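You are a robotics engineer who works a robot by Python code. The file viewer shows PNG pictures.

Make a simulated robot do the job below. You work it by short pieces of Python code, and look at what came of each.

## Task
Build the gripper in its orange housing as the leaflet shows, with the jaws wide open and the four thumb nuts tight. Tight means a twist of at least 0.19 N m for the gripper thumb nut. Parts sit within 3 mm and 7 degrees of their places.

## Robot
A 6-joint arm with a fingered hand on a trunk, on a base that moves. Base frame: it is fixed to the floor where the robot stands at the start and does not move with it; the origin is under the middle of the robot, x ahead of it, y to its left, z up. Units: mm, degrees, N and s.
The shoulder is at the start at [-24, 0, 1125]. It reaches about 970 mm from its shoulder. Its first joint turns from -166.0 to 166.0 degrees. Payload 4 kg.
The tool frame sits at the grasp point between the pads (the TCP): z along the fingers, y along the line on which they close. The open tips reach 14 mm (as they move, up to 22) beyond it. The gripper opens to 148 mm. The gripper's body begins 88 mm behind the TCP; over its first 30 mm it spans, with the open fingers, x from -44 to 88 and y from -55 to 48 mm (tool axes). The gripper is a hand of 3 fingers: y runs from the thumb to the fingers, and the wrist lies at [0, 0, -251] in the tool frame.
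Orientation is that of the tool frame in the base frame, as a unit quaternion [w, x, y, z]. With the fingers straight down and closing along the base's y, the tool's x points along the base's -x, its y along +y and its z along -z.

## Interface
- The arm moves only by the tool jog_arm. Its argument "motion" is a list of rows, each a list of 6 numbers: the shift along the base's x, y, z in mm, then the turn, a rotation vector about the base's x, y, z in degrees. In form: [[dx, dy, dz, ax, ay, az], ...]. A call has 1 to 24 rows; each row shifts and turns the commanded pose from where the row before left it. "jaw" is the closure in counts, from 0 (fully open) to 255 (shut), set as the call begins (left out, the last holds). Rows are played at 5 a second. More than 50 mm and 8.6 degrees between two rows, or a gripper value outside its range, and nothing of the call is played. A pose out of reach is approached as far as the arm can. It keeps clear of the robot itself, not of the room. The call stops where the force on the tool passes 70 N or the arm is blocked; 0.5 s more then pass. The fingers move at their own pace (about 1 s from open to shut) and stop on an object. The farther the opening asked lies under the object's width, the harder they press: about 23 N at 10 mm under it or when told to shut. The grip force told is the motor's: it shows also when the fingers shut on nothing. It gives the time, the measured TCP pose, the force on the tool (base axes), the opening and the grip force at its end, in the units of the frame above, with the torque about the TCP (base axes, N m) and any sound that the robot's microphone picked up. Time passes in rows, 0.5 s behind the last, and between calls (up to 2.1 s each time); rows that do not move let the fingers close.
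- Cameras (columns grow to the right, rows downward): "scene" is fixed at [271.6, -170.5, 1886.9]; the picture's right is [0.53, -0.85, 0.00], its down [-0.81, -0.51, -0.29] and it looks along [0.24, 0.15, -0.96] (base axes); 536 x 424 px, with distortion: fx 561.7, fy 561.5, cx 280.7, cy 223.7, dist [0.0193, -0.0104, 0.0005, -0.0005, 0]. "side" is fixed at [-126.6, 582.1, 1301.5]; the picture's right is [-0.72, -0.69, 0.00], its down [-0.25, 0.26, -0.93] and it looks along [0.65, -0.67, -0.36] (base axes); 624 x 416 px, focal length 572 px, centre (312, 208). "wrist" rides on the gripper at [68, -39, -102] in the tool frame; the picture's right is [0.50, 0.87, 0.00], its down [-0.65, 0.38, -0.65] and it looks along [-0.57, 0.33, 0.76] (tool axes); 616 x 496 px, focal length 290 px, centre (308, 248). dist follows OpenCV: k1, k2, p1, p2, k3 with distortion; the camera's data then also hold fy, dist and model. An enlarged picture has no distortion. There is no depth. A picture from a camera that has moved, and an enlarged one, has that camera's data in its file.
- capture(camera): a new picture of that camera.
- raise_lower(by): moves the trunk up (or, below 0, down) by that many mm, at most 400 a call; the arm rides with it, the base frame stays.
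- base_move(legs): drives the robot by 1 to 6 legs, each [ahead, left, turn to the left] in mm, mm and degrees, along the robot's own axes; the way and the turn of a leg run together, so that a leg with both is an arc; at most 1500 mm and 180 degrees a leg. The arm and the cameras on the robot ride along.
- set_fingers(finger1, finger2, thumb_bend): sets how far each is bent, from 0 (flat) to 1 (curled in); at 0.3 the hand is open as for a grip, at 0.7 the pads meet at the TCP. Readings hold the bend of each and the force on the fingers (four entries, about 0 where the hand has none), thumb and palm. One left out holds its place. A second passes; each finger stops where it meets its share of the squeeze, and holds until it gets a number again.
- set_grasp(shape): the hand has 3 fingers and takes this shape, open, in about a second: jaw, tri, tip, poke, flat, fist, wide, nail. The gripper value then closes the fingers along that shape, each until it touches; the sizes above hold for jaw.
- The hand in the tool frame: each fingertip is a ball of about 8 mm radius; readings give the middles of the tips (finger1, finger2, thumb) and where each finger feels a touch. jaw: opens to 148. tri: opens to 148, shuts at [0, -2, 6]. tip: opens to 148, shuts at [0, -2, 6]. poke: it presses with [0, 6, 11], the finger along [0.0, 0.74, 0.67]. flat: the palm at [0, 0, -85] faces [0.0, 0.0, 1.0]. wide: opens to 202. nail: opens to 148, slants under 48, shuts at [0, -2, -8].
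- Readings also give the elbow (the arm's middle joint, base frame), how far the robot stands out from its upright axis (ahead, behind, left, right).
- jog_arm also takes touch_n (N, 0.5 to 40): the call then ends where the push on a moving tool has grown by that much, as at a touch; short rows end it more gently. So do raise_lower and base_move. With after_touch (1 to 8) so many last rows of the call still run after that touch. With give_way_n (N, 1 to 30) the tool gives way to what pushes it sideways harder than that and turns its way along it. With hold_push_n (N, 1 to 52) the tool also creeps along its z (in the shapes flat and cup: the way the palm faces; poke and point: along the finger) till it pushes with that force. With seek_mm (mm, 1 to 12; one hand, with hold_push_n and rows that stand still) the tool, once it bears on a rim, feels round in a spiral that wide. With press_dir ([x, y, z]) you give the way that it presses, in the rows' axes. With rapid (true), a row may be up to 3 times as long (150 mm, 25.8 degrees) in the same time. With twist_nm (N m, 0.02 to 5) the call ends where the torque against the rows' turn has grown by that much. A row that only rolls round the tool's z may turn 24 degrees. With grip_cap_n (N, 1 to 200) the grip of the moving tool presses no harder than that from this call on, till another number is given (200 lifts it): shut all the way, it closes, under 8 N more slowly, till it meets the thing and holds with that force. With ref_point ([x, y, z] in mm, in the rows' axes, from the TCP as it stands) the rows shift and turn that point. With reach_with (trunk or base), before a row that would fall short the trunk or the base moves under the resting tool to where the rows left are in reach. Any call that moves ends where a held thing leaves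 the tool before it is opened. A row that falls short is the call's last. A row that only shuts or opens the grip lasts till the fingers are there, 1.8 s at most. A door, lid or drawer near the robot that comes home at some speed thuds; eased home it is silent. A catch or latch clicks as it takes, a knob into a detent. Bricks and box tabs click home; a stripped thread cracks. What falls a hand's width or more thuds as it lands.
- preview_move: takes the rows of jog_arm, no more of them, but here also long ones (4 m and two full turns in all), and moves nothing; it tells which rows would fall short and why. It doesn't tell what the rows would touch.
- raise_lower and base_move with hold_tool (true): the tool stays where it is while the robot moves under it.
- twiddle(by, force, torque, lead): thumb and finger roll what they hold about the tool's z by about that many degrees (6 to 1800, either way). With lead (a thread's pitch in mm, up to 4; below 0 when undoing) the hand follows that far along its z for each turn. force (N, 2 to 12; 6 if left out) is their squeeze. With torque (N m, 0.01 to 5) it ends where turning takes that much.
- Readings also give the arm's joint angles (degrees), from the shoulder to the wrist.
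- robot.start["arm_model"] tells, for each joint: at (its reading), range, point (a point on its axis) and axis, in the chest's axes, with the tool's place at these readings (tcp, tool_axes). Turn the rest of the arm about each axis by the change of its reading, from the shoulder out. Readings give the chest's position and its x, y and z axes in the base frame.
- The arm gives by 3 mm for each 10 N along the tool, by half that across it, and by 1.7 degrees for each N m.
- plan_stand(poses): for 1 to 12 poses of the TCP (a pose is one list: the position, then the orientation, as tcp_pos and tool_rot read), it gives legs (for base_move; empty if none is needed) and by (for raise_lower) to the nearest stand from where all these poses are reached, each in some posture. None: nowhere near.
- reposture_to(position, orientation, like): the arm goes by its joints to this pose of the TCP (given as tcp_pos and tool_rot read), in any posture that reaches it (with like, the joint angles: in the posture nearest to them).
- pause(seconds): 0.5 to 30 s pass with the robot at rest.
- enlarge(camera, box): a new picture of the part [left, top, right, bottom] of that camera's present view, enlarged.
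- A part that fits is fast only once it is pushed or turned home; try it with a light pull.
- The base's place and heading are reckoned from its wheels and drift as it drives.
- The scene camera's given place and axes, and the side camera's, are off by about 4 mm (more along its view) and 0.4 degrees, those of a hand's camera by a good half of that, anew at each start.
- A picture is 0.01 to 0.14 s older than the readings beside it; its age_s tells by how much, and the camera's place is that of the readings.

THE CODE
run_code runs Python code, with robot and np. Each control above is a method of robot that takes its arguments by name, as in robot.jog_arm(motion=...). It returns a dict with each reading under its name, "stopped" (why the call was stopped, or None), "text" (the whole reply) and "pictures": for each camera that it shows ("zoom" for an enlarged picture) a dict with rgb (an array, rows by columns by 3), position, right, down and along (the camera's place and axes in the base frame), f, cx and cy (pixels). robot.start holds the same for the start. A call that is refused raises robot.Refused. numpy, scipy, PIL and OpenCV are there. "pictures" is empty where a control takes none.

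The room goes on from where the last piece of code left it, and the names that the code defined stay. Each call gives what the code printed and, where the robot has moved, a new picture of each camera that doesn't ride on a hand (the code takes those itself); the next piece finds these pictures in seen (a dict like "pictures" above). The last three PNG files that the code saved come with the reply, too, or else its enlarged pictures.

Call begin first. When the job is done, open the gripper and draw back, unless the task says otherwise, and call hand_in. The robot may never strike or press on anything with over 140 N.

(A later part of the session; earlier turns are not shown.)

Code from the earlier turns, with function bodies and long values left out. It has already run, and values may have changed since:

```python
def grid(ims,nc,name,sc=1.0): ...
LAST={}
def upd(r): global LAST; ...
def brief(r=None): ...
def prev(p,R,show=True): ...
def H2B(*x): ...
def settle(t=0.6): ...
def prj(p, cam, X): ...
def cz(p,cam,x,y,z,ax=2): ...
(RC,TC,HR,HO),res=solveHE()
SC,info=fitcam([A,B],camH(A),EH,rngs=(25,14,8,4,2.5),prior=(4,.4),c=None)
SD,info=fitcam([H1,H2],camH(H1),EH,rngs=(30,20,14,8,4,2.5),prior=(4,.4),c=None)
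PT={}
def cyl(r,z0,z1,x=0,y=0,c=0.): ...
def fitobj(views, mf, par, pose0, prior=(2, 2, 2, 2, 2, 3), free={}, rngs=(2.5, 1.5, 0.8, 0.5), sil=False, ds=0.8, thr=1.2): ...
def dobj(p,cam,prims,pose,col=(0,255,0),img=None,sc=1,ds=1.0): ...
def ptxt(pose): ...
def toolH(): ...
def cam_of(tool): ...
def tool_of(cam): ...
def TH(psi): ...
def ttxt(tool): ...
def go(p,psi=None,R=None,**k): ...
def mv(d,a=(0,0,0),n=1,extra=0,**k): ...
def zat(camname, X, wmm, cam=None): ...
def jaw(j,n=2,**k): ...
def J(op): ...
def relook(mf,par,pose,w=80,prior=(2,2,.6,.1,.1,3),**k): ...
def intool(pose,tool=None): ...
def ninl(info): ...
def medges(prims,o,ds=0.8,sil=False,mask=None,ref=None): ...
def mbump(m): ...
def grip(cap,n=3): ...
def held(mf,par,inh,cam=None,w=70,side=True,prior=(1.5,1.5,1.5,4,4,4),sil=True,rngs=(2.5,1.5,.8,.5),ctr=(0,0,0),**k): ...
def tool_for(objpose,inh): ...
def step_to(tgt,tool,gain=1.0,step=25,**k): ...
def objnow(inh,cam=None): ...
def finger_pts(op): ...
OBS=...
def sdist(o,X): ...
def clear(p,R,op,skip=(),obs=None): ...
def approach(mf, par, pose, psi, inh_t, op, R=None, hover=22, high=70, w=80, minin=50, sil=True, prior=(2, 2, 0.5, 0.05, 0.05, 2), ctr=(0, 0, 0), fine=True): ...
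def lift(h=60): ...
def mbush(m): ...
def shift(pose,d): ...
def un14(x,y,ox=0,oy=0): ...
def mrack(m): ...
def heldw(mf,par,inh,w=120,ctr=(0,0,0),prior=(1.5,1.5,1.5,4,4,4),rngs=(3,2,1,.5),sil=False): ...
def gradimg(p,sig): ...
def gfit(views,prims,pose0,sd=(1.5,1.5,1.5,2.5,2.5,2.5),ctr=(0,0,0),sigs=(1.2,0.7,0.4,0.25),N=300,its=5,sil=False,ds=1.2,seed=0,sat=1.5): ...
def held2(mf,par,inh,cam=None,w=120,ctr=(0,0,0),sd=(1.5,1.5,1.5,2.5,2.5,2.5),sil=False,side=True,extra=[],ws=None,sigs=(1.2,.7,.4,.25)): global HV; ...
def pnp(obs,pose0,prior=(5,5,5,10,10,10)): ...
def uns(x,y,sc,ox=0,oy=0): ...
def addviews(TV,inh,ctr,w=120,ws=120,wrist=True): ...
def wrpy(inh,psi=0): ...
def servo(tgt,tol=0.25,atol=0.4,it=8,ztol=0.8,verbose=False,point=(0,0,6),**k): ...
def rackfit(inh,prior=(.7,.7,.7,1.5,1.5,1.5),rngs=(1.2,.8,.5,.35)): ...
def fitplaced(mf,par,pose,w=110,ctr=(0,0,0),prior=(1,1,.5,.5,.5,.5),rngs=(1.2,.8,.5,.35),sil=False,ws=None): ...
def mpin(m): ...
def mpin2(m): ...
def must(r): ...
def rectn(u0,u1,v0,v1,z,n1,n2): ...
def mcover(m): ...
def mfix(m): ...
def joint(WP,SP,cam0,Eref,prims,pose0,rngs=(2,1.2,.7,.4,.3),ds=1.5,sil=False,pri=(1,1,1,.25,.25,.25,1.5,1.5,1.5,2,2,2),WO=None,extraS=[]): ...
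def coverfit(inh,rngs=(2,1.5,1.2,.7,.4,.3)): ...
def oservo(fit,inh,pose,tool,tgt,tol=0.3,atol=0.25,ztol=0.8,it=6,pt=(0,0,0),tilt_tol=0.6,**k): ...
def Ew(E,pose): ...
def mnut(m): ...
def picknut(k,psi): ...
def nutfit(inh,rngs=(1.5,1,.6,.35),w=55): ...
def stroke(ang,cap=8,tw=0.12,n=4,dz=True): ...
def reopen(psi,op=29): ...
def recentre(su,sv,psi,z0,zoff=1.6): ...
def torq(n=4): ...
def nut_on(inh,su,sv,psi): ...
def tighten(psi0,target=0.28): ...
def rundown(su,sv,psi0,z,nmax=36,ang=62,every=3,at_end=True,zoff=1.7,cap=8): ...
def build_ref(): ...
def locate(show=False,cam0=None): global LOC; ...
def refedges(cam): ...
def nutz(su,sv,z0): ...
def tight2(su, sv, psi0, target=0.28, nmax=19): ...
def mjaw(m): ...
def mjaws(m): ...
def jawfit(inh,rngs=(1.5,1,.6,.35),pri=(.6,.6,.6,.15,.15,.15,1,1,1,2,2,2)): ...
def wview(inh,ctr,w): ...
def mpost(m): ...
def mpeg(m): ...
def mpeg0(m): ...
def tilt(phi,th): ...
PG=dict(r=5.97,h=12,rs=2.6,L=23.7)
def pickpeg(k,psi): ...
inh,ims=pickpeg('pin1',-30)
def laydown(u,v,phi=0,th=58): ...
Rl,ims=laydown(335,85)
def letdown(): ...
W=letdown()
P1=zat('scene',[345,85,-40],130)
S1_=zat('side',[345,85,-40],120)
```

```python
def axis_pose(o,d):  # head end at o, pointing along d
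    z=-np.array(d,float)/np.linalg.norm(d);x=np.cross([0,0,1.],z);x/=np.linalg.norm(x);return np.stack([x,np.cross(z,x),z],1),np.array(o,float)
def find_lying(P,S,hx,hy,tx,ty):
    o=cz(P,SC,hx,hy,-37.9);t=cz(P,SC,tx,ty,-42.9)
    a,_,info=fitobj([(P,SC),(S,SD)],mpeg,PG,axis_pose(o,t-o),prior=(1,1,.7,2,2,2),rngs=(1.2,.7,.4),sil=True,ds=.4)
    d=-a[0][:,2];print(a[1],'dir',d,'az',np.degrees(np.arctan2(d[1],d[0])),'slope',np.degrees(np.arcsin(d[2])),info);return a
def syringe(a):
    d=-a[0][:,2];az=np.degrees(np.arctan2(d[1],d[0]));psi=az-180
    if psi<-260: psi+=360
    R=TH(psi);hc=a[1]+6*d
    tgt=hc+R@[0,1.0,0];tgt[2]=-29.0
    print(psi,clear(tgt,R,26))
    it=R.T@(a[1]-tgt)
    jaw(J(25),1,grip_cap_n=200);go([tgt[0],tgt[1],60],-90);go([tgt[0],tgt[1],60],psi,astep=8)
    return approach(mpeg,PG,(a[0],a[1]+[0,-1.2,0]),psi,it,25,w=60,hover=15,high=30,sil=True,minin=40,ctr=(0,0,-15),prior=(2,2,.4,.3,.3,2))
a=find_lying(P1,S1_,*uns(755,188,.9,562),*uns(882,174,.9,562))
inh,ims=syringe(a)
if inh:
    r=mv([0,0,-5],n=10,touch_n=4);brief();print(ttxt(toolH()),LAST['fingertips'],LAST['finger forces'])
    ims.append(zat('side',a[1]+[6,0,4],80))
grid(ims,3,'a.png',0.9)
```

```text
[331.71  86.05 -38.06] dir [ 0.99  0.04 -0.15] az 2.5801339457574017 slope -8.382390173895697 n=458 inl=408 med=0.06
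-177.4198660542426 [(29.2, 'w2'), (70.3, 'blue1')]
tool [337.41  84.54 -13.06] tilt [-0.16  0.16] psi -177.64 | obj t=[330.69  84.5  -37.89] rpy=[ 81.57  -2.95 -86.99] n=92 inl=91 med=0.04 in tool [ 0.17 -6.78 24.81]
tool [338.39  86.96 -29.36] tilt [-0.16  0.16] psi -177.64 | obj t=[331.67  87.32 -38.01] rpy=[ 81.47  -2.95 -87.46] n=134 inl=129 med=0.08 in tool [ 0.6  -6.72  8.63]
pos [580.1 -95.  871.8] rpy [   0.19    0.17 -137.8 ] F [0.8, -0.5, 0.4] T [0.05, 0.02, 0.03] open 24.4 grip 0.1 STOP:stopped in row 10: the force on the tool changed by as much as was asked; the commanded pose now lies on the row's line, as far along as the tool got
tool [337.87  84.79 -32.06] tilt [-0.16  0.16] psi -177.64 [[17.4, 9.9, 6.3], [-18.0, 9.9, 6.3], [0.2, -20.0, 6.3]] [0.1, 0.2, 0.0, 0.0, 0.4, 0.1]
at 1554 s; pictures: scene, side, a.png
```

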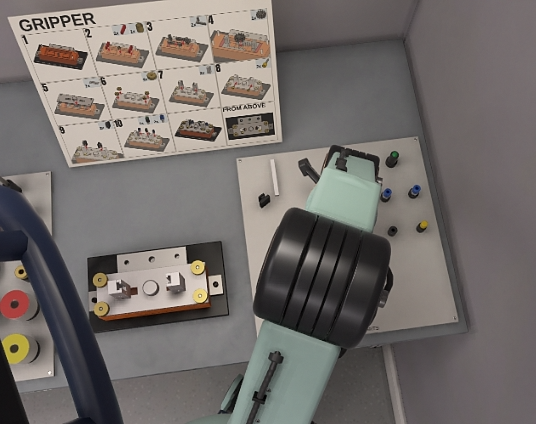

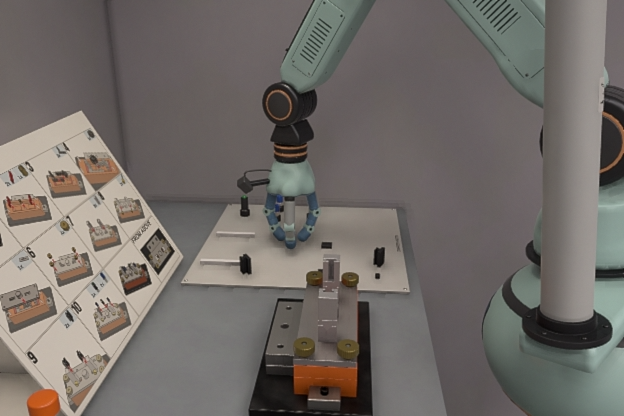

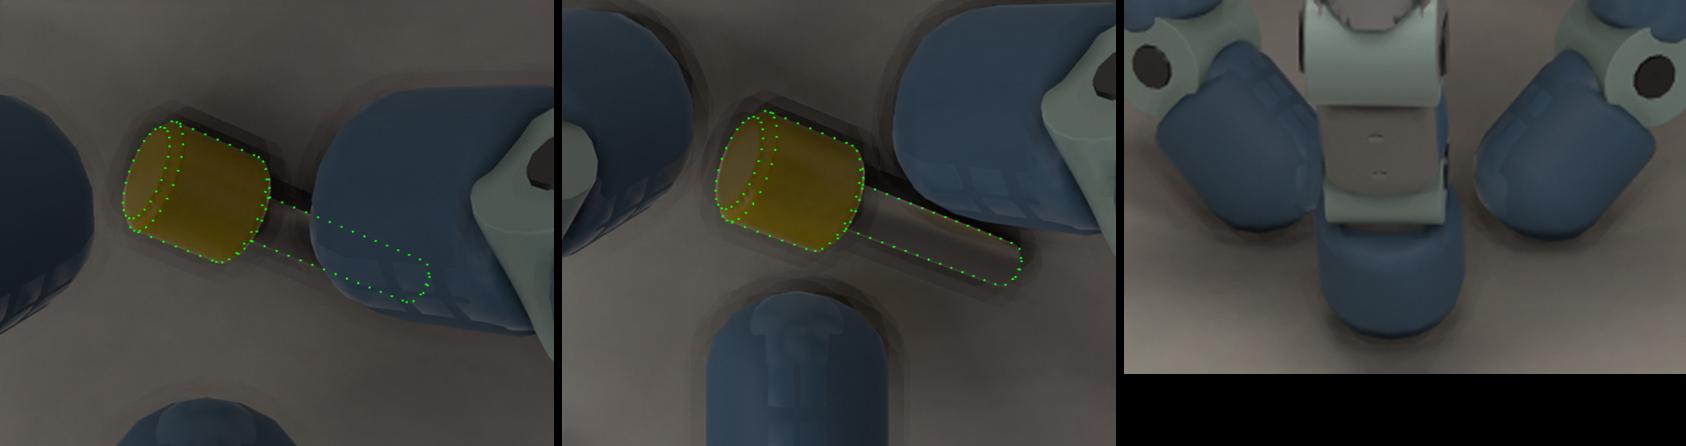

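```python
mv([0,0,-1.0],extra=2);print(LAST['mean force'])
grip(5,3);brief()
inh=(inh[0],inh[1]-[0,0,2.8])
inh,i1=heldw(mpeg,PG,inh,w=60,ctr=(0,0,-15),prior=(1,1,.7,4,4,4),rngs=(2,1.2,.7,.4),sil=True)
def pdir(R): d=-R[:,2];return f"az {np.degrees(np.arctan2(d[1],d[0])):.1f} slope {np.degrees(np.arcsin(d[2])):.1f}"
print(pdir(toolH()[0]@inh[0]))
mv([0,0,8],n=4);brief();print(LAST['fingertips'])
inh,i2=heldw(mpeg,PG,inh,w=60,ctr=(0,0,-15),prior=(1,1,.7,4,4,4),rngs=(2,1.2,.7,.4),sil=True);print(pdir(toolH()[0]@inh[0]))
settle(6)
inh,i3=heldw(mpeg,PG,inh,w=60,ctr=(0,0,-15),prior=(1,1,.7,4,4,4),rngs=(2,1.2,.7,.4),sil=True);print(pdir(toolH()[0]@inh[0]))
grid([i1,i2,i3],3,'a.png',0.9)
```

```text
[0.45, 0.32, 2.74]
open 9.3 grip 5.4 [5.3, 5.1, 0.1, 0.1, 4.6, 0.0] [[11.4, 6.0, 6.1], [-10.7, 6.1, 5.7], [-0.4, -11.7, 6.3]] [-0.6, -0.3, 1.8]
pos [580.2 -95.  871.5] rpy [   0.19    0.17 -137.8 ] F [-0.6, -0.3, 1.8] T [0.0, -0.03, -0.03] open 9.3 grip 5.4
in hand [ 0.43 -5.93  5.98] world rpy [ 81.34  -3.07 -88.21] n=62 inl=59 med=0.05
az 1.3 slope -8.6
pos [580.6 -93.7 877.7] rpy [   0.19    0.17 -137.8 ] F [0.1, 0.1, 0.0] T [0.0, 0.0, 0.0] open 8.3 grip 4.9
[[8.6, 5.2, 4.9], [-7.8, 5.2, 5.3], [0.6, -9.3, 4.6]]
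in hand [ 0.84 -6.09  6.13] world rpy [ 80.57  -3.09 -88.37] n=14 inl=10 med=0.06
az 1.1 slope -9.4
in hand [ 1.03 -6.09  6.18] world rpy [ 80.63  -3.05 -88.15] n=11 inl=11 med=0.05
az 1.3 slope -9.4
at 1563 s; pictures: scene, side, a.png
```

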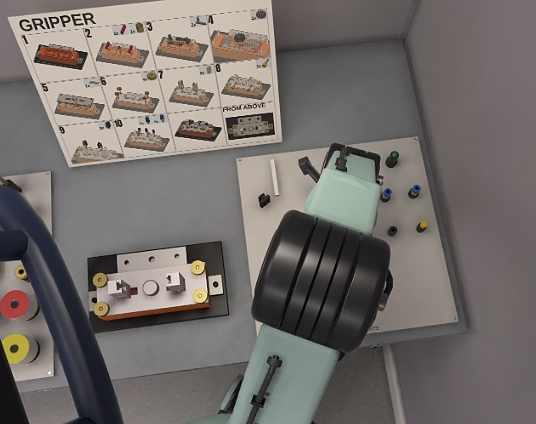

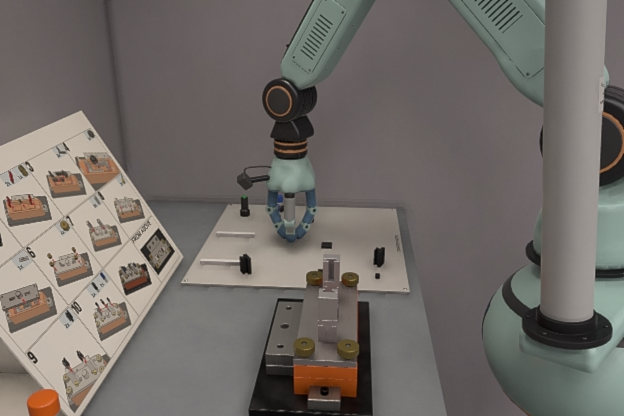

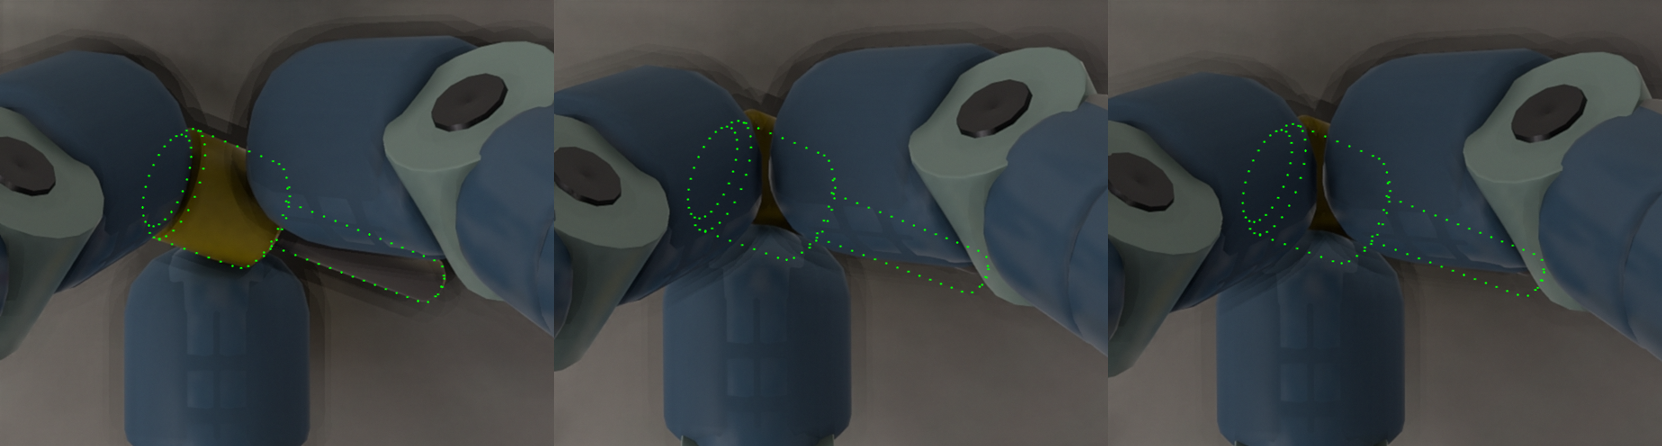

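```python
S=zat('side',[338,86,-35],80)
jaw(J(30),2,grip_cap_n=200)
cam=cam_of(toolH());W=zat('wrist',[345,86,-40],70,cam)
a2,_,info=fitobj([(W,cam)],mpeg,PG,(a[0],a[1]+[0,-1,0]),prior=(2,2,.4,.3,.3,4),rngs=(3,2,1.2,.7,.4),sil=True,ds=.4);print(a2[1],pdir(a2[0]),info,intool(a2)[1])
grid([S,dobj(W,cam,mpeg(PG),a2)],2,'a.png',0.9)
```

```text
[331.73  87.23 -38.31] az -1.8 slope -8.2 n=263 inl=238 med=0.05 [ 1.41 -5.45 12.04]
at 1564 s; pictures: scene, side, a.png
```

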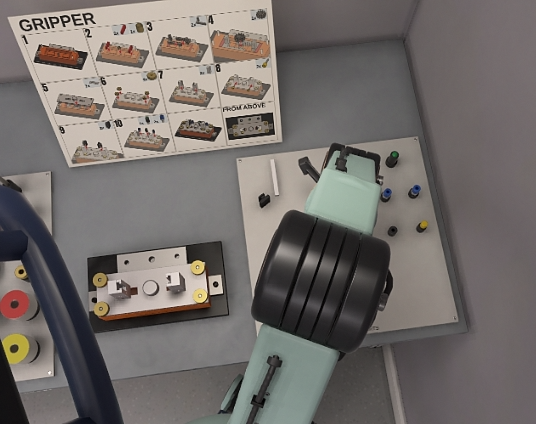

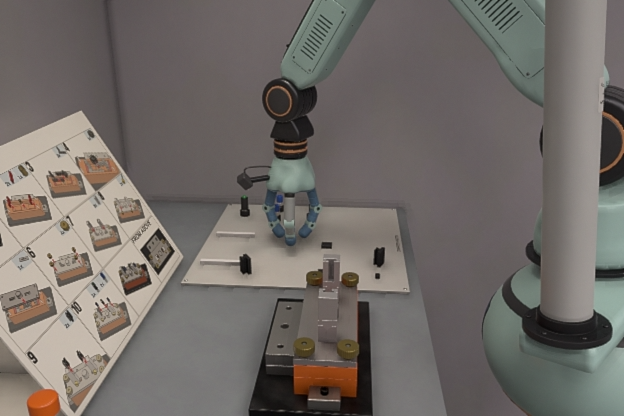

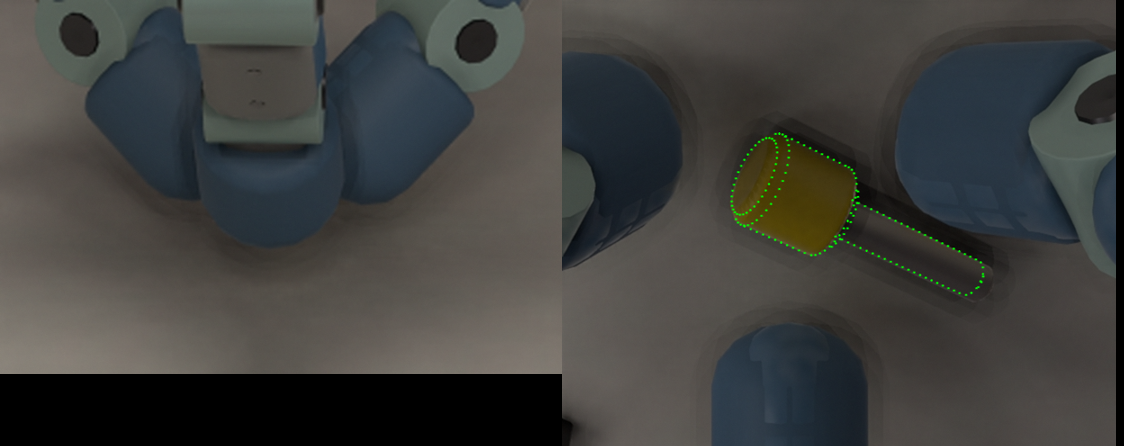

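```python
import inspect
print(PT); print(list(OBS.keys()))
s=robot.capture(camera='scene');d=robot.capture(camera='side');w=robot.capture(camera='wrist')
from PIL import Image
ims=[s['pictures']['scene']['rgb'],d['pictures']['side']['rgb'],w['pictures']['wrist']['rgb']]
H=max(i.shape[0] for i in ims);W=sum(i.shape[1] for i in ims)
c=np.zeros((H,W,3),np.uint8);x=0
for i in ims: c[:i.shape[0],x:x+i.shape[1]]=i;x+=i.shape[1]
Image.fromarray(c).save('a.png')
```

```text
{'led': array([469.53, 199.5 ,  -2.76]), 'nut1': array([214.7 , -50.59, -30.81]), 'nut2': array([365.93,  78.93, -30.68]), 'nut3': array([399.64, 131.64, -30.38]), 'nut4': array([431.02, 187.44, -30.43]), 'bush': array([333.92, 124.9 , -30.05]), 'pinion': array([286.61, 130.53, -30.55]), 'blue1': array([445.04, 129.45, -11.12]), 'blue2': array([500.4 , 129.67, -11.15]), 'pin1': array([444.63,  59.48,  -9.62]), 'pin2': array([500.14,  59.46,  -9.82]), 'peg': array([210.02, -70.01, -38.07]), 'covBR': array([463.18, -40.7 , -37.43]), 'covFR': array([463.56, -90.75, -37.48]), 'covBL': array([295.33, -41.87, -37.57]), 'covFL': array([295.57, -91.83, -37.73]), 'knob': array([379.26, -66.21, -22.73]), 'post1': array([218.01,  19.98,  -0.67]), 'post2': array([327.65,  19.93,  -0.69]), 'screw': array([178.28, 243.06, -45.87]), 'bump1a': array([206.56, 109.71, -27.19]), 'bump1b': array([215.33,  61.65, -27.65]), 'jaw1a': array([295.99, 217.12,  14.65]), 'jaw1b': array([292.94, 195.72,  14.71]), 'jaw2a': array([448.74,  24.43,  14.68]), 'jaw2b': array([450.29,   2.62,  14.05])}
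['led', 'blue1', 'blue2', 'pin2', 'peg', 'pad1', 'pad2', 'w1', 'w2', 'hold1']
at 1564 s; pictures: a.png
```

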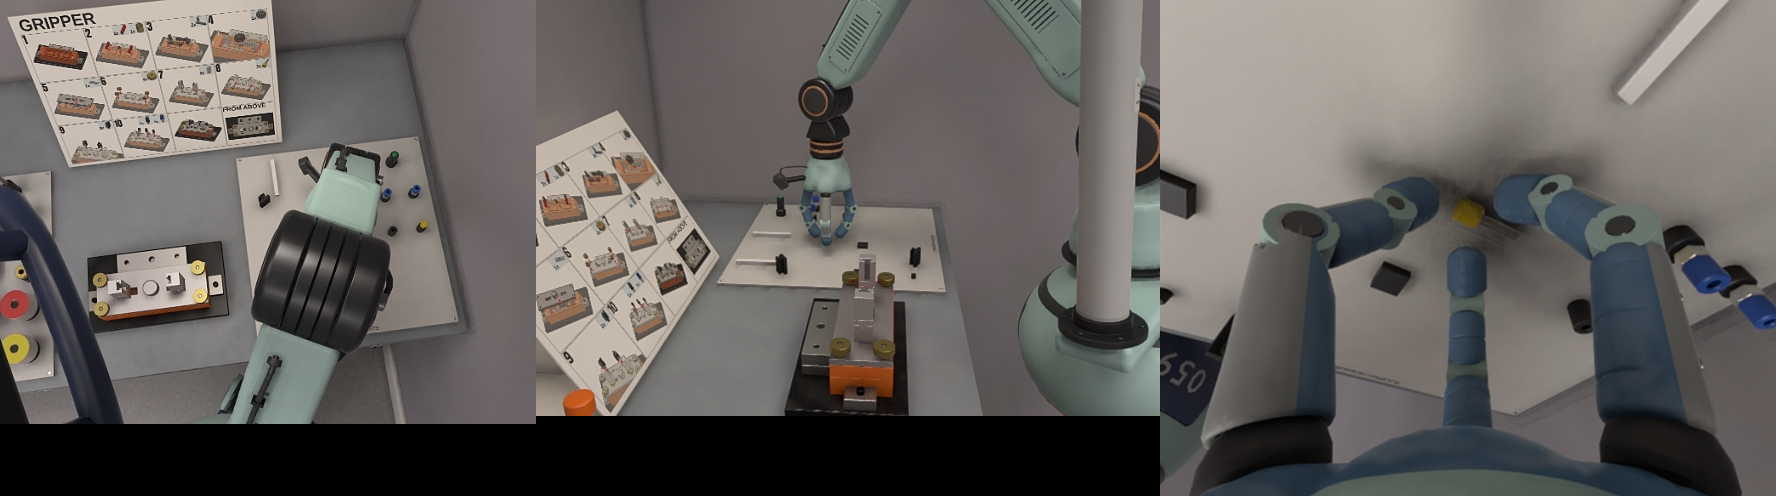

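```python
must(mv([0,0,60],n=3))
r=upd(robot.set_grasp(shape='nail'));print(r['text'])
ims=[]
for op in (48,36,28,22,16,10):
    r=jaw(J(op),3);print(op,r['opening'],r['fingertips'],r.get('finger bends',r.get('bend')))
    if op in (36,22,10):
        ims.append(zat('side',toolH()[1],110)['rgb']);ims.append(zat('wrist',toolH()[1],110)['rgb'])
jaw(J(30),2)
grid(ims[0::2]+ims[1::2],3,'a.png',0.75)
print(ims[0].shape,ims[1].shape)
```

```text
time: 1566.2
tcp_pos: [579.9, -93.4, 939.1]
tool_rot: [0.001, 0.933, 0.36, 0.002]
contact_force: [0.5, -0.4, -0.4]
ft_torque: [-0.02, 0.0, -0.01]
opening: 139.4
grip_force: 0.1
shape: nail
bend: [0.31, 0.31, 0.32]
finger forces: [0.1, 0.0, 0.0, 0.0, 0.1, 0.0]
fingertips: [[69.8, 41.1, 7.1], [-70.1, 40.2, 6.7], [-0.2, -80.2, 7.3]]
joint angles: [-13.3, 23.2, 0.0, 109.3, -2.9, 39.9, 63.0]
elbow: [332.5, -156.0, 1430.9]
trunk travel left (down, up): [-275.0, 42.0]
robot x, y, heading: [140.9, -201.4, -0.2]
stands out: [529.0, 278.0, 356.0, 260.0]
chest position: [86.2, -198.1, 1131.2]
chest axes: [[0.9912, -0.0031, -0.1322], [0.0032, 1.0, 0.0], [0.1322, -0.0004, 0.9912]]
48 48.3 [[26.7, 15.1, -8.3], [-27.5, 15.7, -9.1], [0.2, -32.2, -7.8]] [0.61, 0.61, 0.49]
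36 35.5 [[22.9, 13.5, -8.7], [-22.1, 13.6, -8.5], [0.4, -25.3, -8.2]] [0.65, 0.65, 0.54]
28 27.5 [[19.8, 10.3, -8.0], [-19.2, 10.8, -7.4], [1.0, -21.8, -7.8]] [0.68, 0.68, 0.55]
22 21.8 [[16.0, 8.7, -8.4], [-15.7, 8.4, -9.1], [-0.2, -19.7, -8.0]] [0.7, 0.7, 0.57]
16 17.2 [[14.7, 8.2, -8.5], [-13.1, 7.7, -8.4], [0.3, -15.9, -8.5]] [0.71, 0.71, 0.59]
10 10.0 [[10.9, 5.8, -8.6], [-10.9, 6.2, -7.7], [-0.4, -12.9, -8.1]] [0.73, 0.73, 0.61]
(416, 624, 3) (496, 616, 3)
at 1576 s; pictures: scene, side, a.png
```

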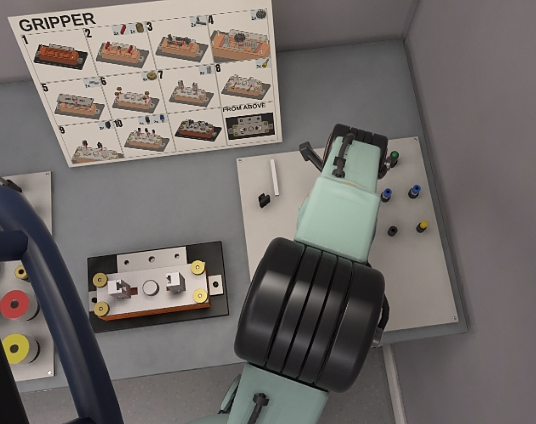

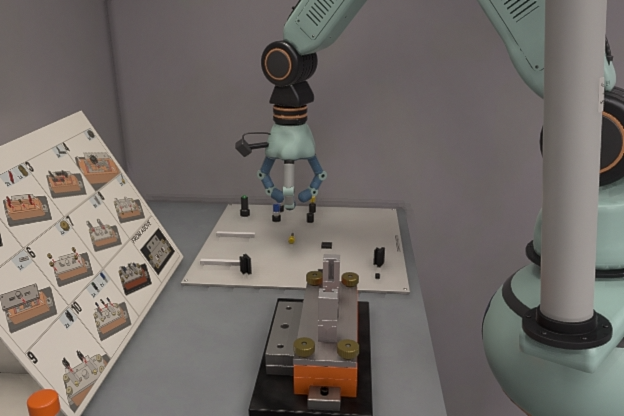

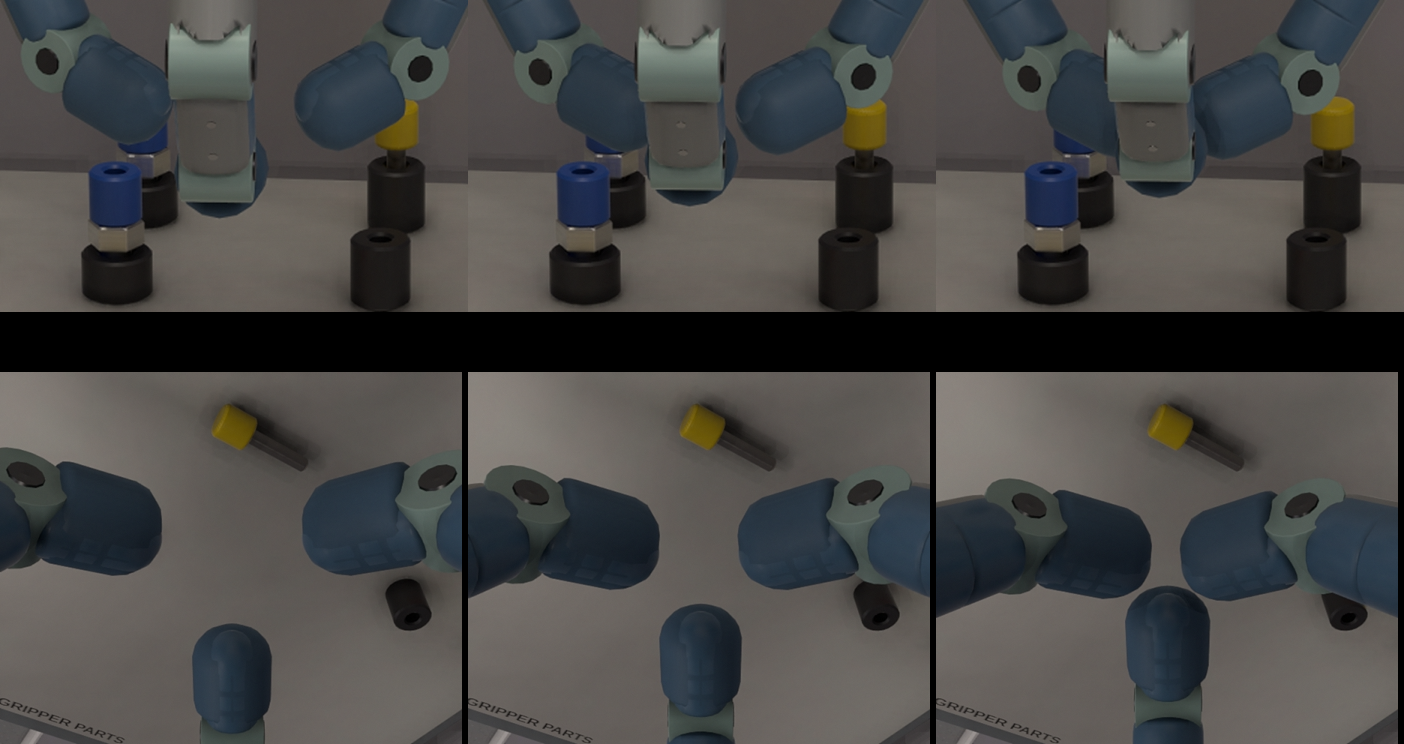

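```python
print(SD[1])
p=toolH()[1];v=p-SD[1];az=np.degrees(np.arctan2(v[1],v[0]));print(az)
psi=az-90
must(go([337,86,40],psi,astep=8))
ims=[]
jaw(J(40),3);T=toolH();X=T[1]+T[0]@[0,-32,-10]
pn=zat('side',X,70);Tn=T;print(LAST['fingertips'])
upd(robot.set_grasp(shape='tip'));jaw(J(40),5);T=toolH();X=T[1]+T[0]@[0,-32,0]
pt_=zat('side',X,70);print(LAST['fingertips'],LAST['bend'])
import cv2
def ov(p,T,c):
    im=np.clip(p['rgb']*1.7,0,255).astype(np.uint8).copy()
    t=np.linspace(0,2*np.pi,60);C=np.array(c)+8*np.stack([0*t,np.cos(t),np.sin(t)],1)
    for q in prj(p,SD,C@T[0].T+T[1]): cv2.circle(im,(int(round(q[0])),int(round(q[1]))),1,(255,255,0),-1)
    return im
grid([ov(pn,Tn,[0,-28,-8]),ov(pt_,T,[0,-28,6])],2,'a.png',1.4)
```

```text
[-635.03  -25.35  400.1 ]
6.518776080597836
[[25.1, 14.6, -7.9], [-23.4, 14.5, -7.8], [-0.2, -27.9, -8.1]]
[[24.8, 13.7, 4.5], [-24.2, 13.9, 6.2], [0.2, -28.2, 6.6]] [0.59, 0.59, 0.59]
at 1584 s; pictures: scene, side, a.png
```

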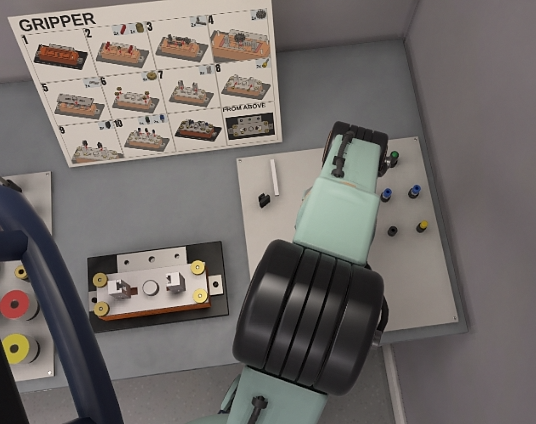

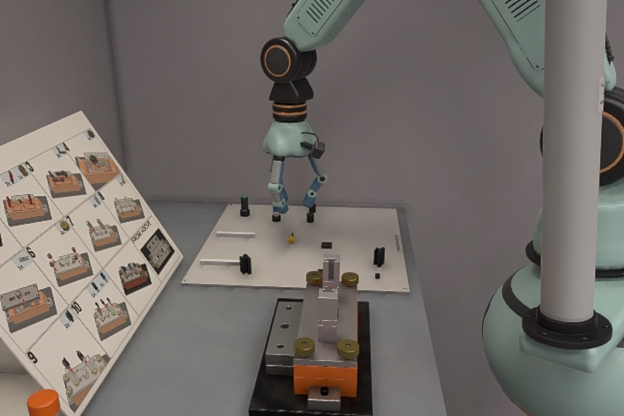

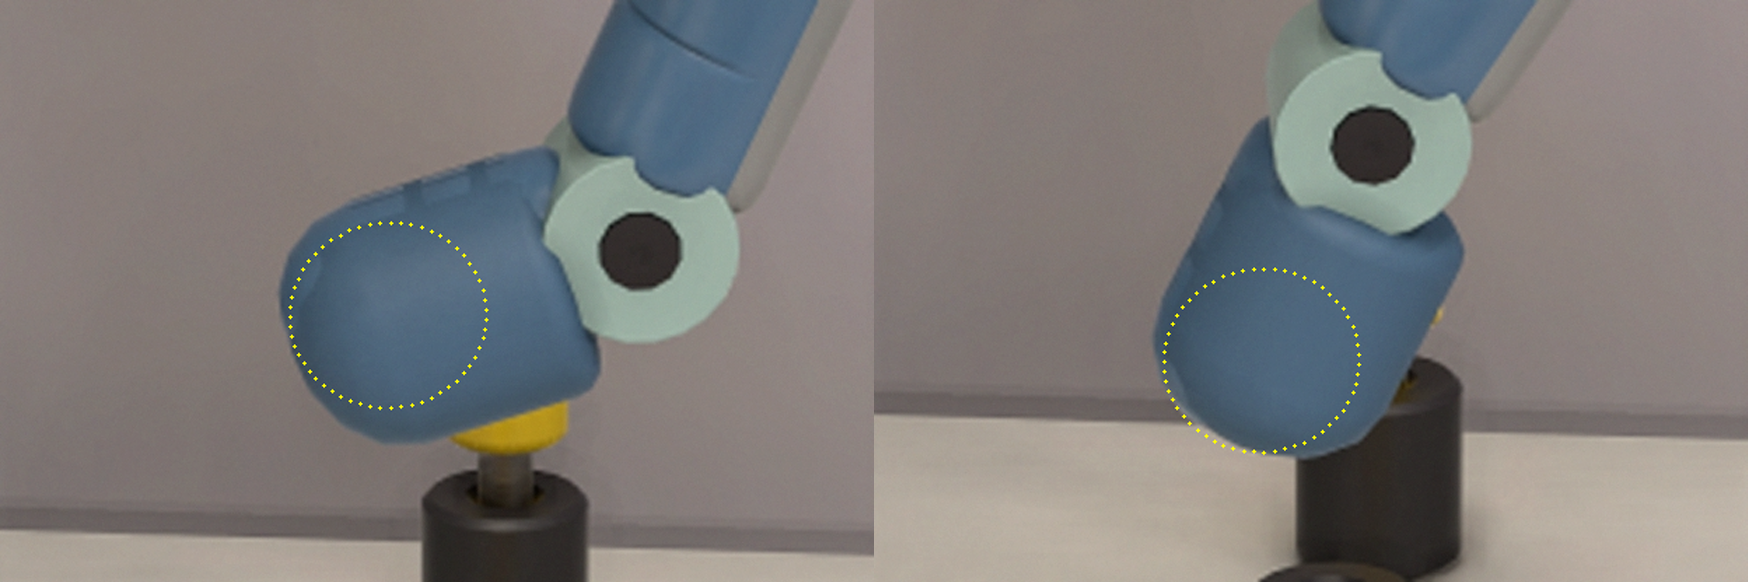

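```python
upd(robot.set_grasp(shape='nail'));jaw(J(28),5,grip_cap_n=200)
must(go([337,86,10],-177.6,astep=8));must(go([338,86,-22],-177.6))
cam=cam_of(toolH());W=zat('wrist',a2[1]+[14,0,-2],70,cam)
pp,_,info=fitobj([(W,cam)],mpeg,PG,a2,prior=(2,2,.4,.3,.3,2),sil=True,rngs=(3,2,1,.5))
print(ttxt(toolH()),pp[1],pdir(pp[0]),info,a[1],a2[1])
grid([dobj(W,cam,mpeg(PG),pp,ds=1.5),zat('side',pp[1]+[6,0,8],70)['rgb']],2,'a.png',1.3)
```

```text
tool [339.85  84.97 -20.66] tilt [-0.01 -0.39] psi -177.28 [333.92  85.32 -38.29] az -1.6 slope -8.1 n=98 inl=76 med=0.07 [331.71  86.05 -38.06] [331.73  87.23 -38.31]
at 1592 s; pictures: scene, side, a.png
```

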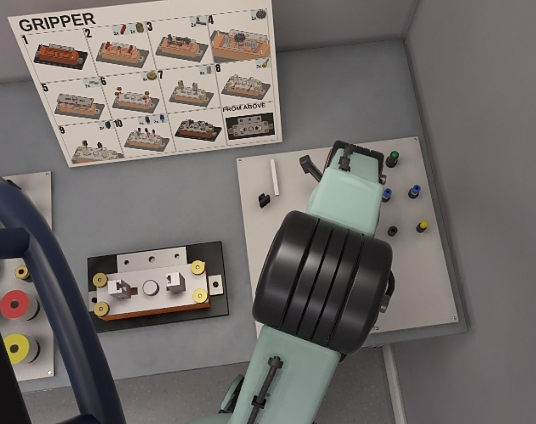

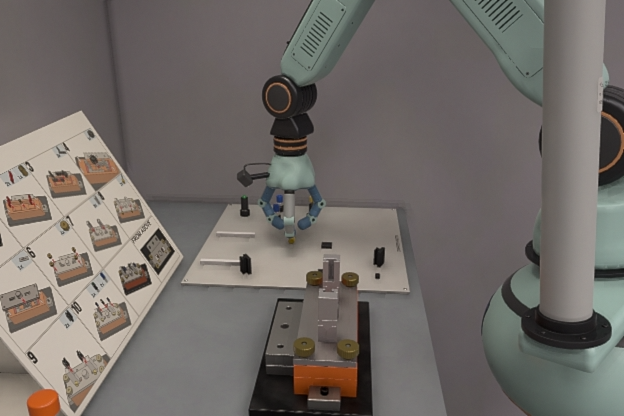

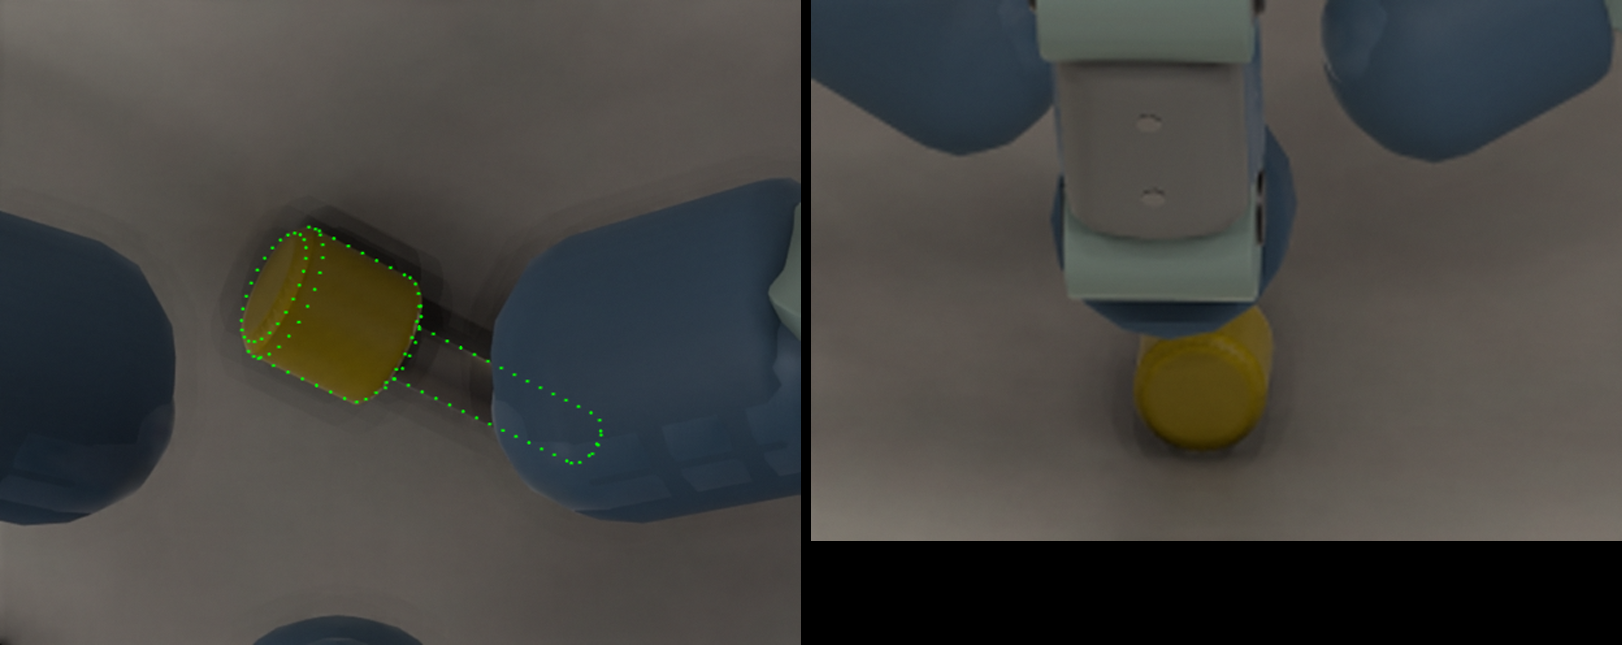

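```python
T=toolH();d=-pp[0][:,2];hc=pp[1]+6*d;tgt=hc+T[0]@[0,1.2,0]
e=tgt-T[1];print(e);mv([e[0],e[1],0])
r=mv([0,0,-14],n=5,touch_n=3);brief();print(ttxt(toolH()))
if not r['stopped']:
    r=mv([0,0,-12],n=12,touch_n=3);brief();print(ttxt(toolH()))
print(r['text'])
cam=cam_of(toolH());W=zat('wrist',pp[1]+[10,0,-2],70,cam)
p2,_,info=fitobj([(W,cam)],mpeg,PG,pp,prior=(2,2,.8,.3,.3,2),sil=True,rngs=(3,2,1,.5))
print(p2[1],pdir(p2[0]),info,intool(p2)[1])
grid([dobj(W,cam,mpeg(PG),p2,ds=1.5),zat('side',pp[1]+[6,0,8],70)['rgb']],2,'a.png',1.3)
```

```text
[  1.21   0.24 -18.49]
pos [582.2 -95.7 868.2] rpy [  -0.32    0.12 -137.44] F [0.6, -0.8, -0.1] T [-0.01, 0.01, -0.04] open 28.3 grip 0.1
tool [339.75  85.95 -35.66] tilt [-0.11 -0.35] psi -177.28
pos [581.8 -96.9 855.5] rpy [  -0.32    0.12 -137.44] F [0.4, 0.3, -0.3] T [0.0, -0.03, -0.02] open 28.3 grip 0.0
tool [340.41  84.87 -48.36] tilt [-0.11 -0.35] psi -177.28
time: 1597.0
tcp_pos: [581.8, -96.9, 855.5]
tool_rot: [-0.003, 0.932, 0.363, 0.0]
contact_force: [0.4, 0.3, -0.3]
ft_torque: [0.0, -0.03, -0.02]
opening: 28.3
grip_force: 0.0
shape: nail
bend: [0.67, 0.68, 0.56]
finger forces: [0.1, 0.1, 0.0, 0.0, 0.1, 0.0]
fingertips: [[19.2, 11.1, -8.5], [-19.4, 11.2, -8.1], [-0.3, -22.3, -7.7]]
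joint angles: [-12.5, 32.8, 0.0, 109.6, -2.4, 30.2, 61.7]
elbow: [383.9, -150.5, 1386.4]
joints allow a turn about the tool's z of: [110.0, -230.0]
trunk travel left (down, up): [-275.0, 42.0]
robot x, y, heading: [140.9, -201.4, -0.2]
stands out: [515.0, 278.0, 356.0, 260.0]
chest position: [86.2, -198.1, 1131.2]
chest axes: [[0.9912, -0.0031, -0.1322], [0.0032, 1.0, 0.0], [0.1322, -0.0004, 0.9912]]
[333.6   86.1  -39.25] az -2.9 slope -8.0 n=129 inl=100 med=0.07 [ 1.57 -6.8  -9.07]
at 1597 s; pictures: scene, side, a.png
```

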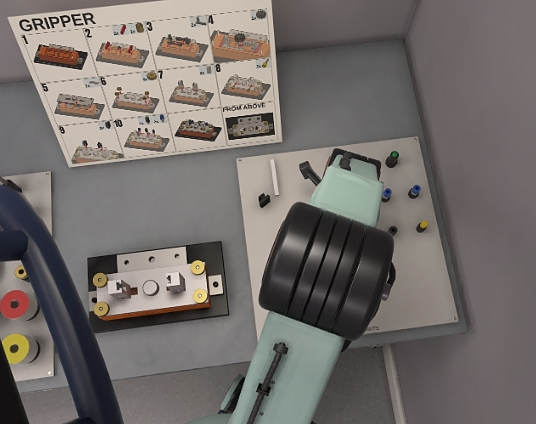

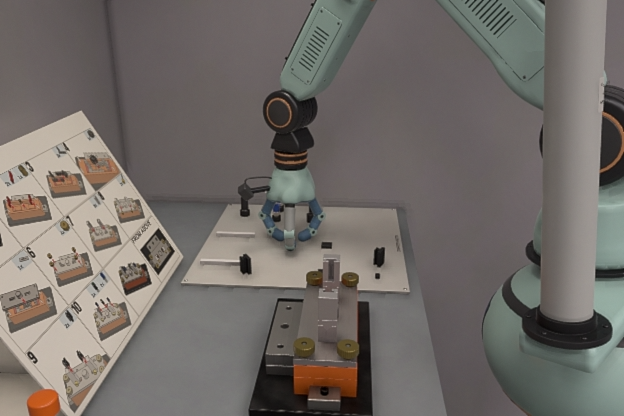

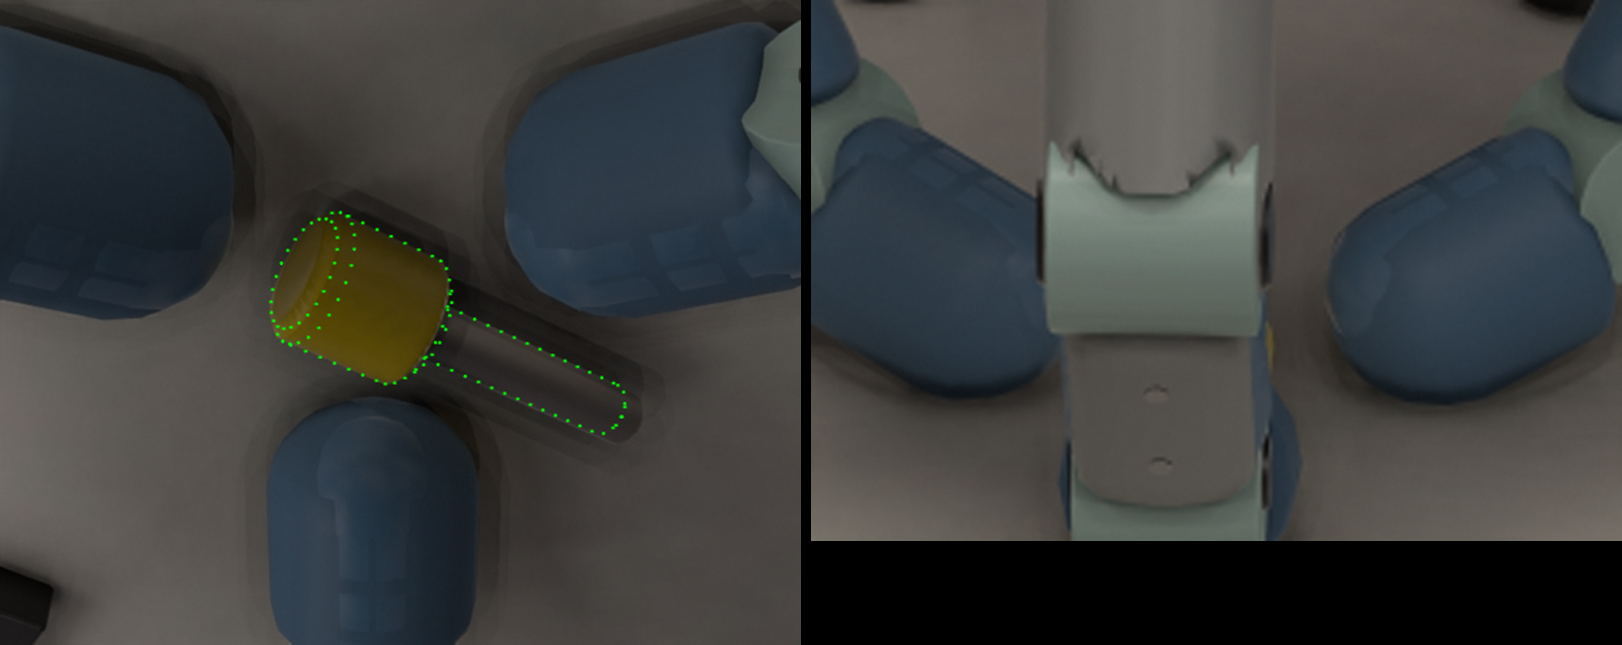

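```python
def balls(p,cam,T,tips,rad=8,gain=1.7):
    im=np.clip((p['rgb'] if isinstance(p,dict) else p)*gain,0,255).astype(np.uint8).copy()
    for c in tips:
        C=T[1]+T[0]@np.array(c,float);v=C-cam[1];v/=np.linalg.norm(v);e1=np.cross(v,[0.1,0.2,1]);e1/=np.linalg.norm(e1);e2=np.cross(v,e1)
        t=np.linspace(0,2*np.pi,50)[:,None]
        for q in prj(p,cam,C+rad*(np.cos(t)*e1+np.sin(t)*e2)): cv2.circle(im,(int(round(q[0])),int(round(q[1]))),1,(255,255,0),-1)
    return im
T=toolH();S=zat('side',T[1]+[0,0,10],110);cam=cam_of(T);W=zat('wrist',T[1]+[0,0,10],110,cam)
tips=[[19.2,11.1,-8.2],[-19.2,11.1,-8.2],[0,-22.2,-8.2]]
grid([balls(W,cam,T,tips),balls(S,SD,T,tips)],2,'a.png',1.4)
print(HO,T[1])
```

```text
[298.52 110.1  903.68] [340.41  84.87 -48.36]
at 1597 s; pictures: a.png
```

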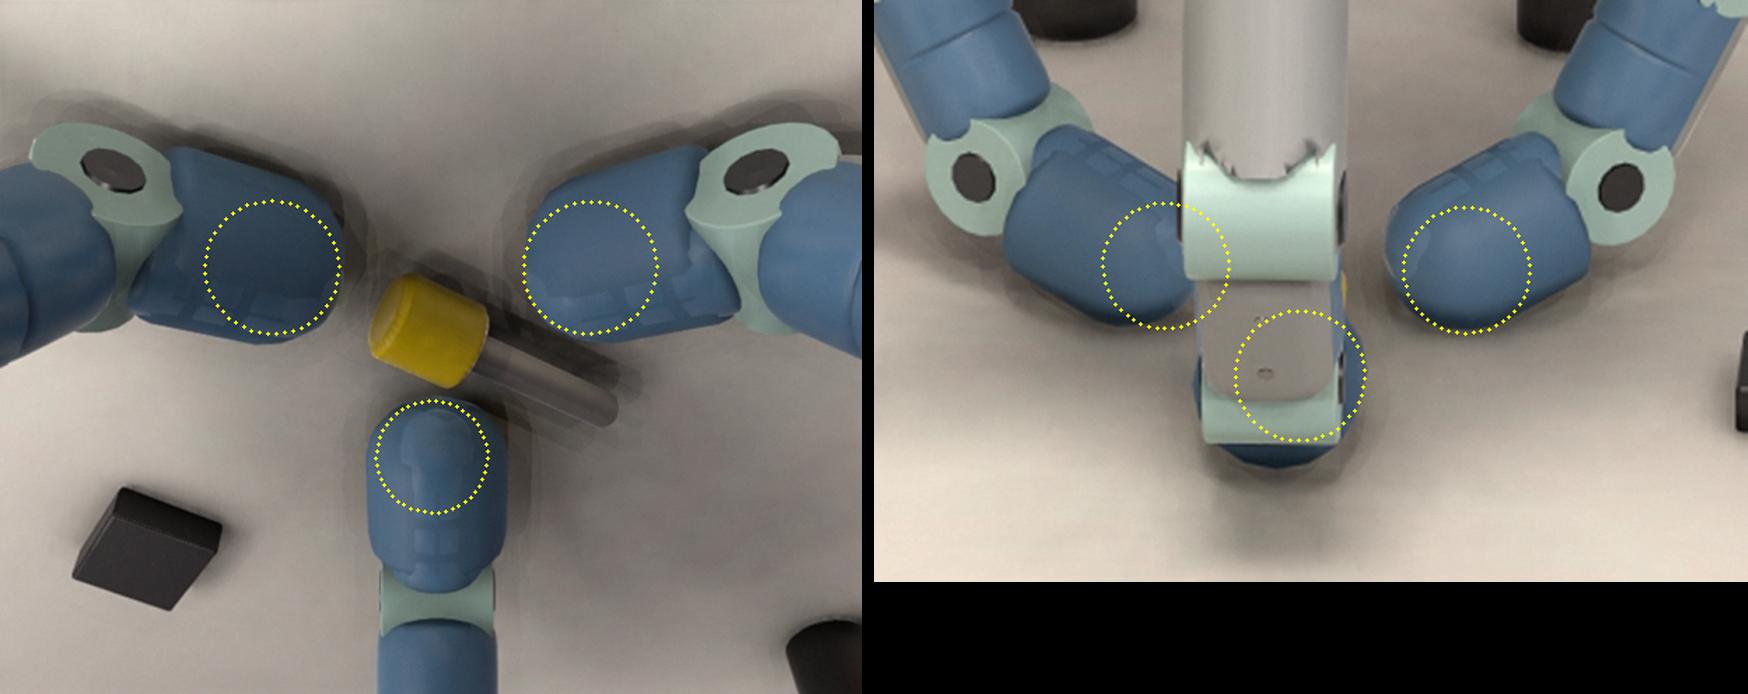

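```python
it=intool(p2)[1];T=toolH()
mv(T[0]@np.array([it[0]*0.7,0,0]))
for i in range(5):
    r=mv([0,0,-1.2],n=2,extra=2,touch_n=2.5);print(ttxt(toolH()),r['contact_force'],r['finger forces'],r['fingertips'],r['stopped'])
    if r['stopped'] or r['contact_force'][2]>2: break
print(r['text'])
T=toolH();S=zat('side',T[1]+[0,0,10],110);cam=cam_of(T);W=zat('wrist',T[1]+[0,0,10],80,cam)
grid([balls(W,cam,T,tips),balls(S,SD,T,tips)],2,'a.png',1.4)
```

```text
tool [338.65  87.13 -48.86] tilt [-0.11 -0.35] psi -177.28 [-0.7, -0.6, 0.4] [0.0, 0.3, 0.0, 0.1, 0.1, 0.0] [[19.2, 11.1, -8.5], [-19.4, 11.2, -8.1], [-0.3, -22.3, -7.7]] None
tool [338.59  86.91 -49.16] tilt [-0.11 -0.35] psi -177.28 [-0.9, 0.3, 2.4] [0.2, 2.0, 0.1, 0.0, 0.2, 0.0] [[19.2, 11.1, -8.5], [-19.4, 11.2, -8.1], [-0.3, -21.3, -7.5]] None
time: 1599.7
tcp_pos: [582.2, -94.2, 854.7]
tool_rot: [-0.003, 0.932, 0.363, 0.0]
contact_force: [-0.9, 0.3, 2.4]
mean force: [-0.46, 0.12, 1.95]
ft_torque: [0.01, 0.03, 0.03]
opening: 28.0
grip_force: 0.0
shape: nail
bend: [0.67, 0.68, 0.56]
finger forces: [0.2, 2.0, 0.1, 0.0, 0.2, 0.0]
fingertips: [[19.2, 11.1, -8.5], [-19.4, 11.2, -8.1], [-0.3, -21.3, -7.5]]
touch: [-, [-16.0, 11.6, -1.6], -]
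joint angles: [-12.6, 33.0, 0.0, 109.4, -2.4, 30.3, 61.8]
elbow: [385.7, -148.3, 1383.6]
joints allow a turn about the tool's z of: [110.0, -230.0]
trunk travel left (down, up): [-275.0, 42.0]
robot x, y, heading: [140.9, -201.4, -0.2]
stands out: [516.0, 278.0, 356.0, 260.0]
chest position: [86.0, -198.2, 1131.2]
chest axes: [[0.9912, -0.0031, -0.1321], [0.0032, 1.0, 0.0], [0.1321, -0.0005, 0.9912]]
at 1600 s; pictures: scene, side, a.png
```

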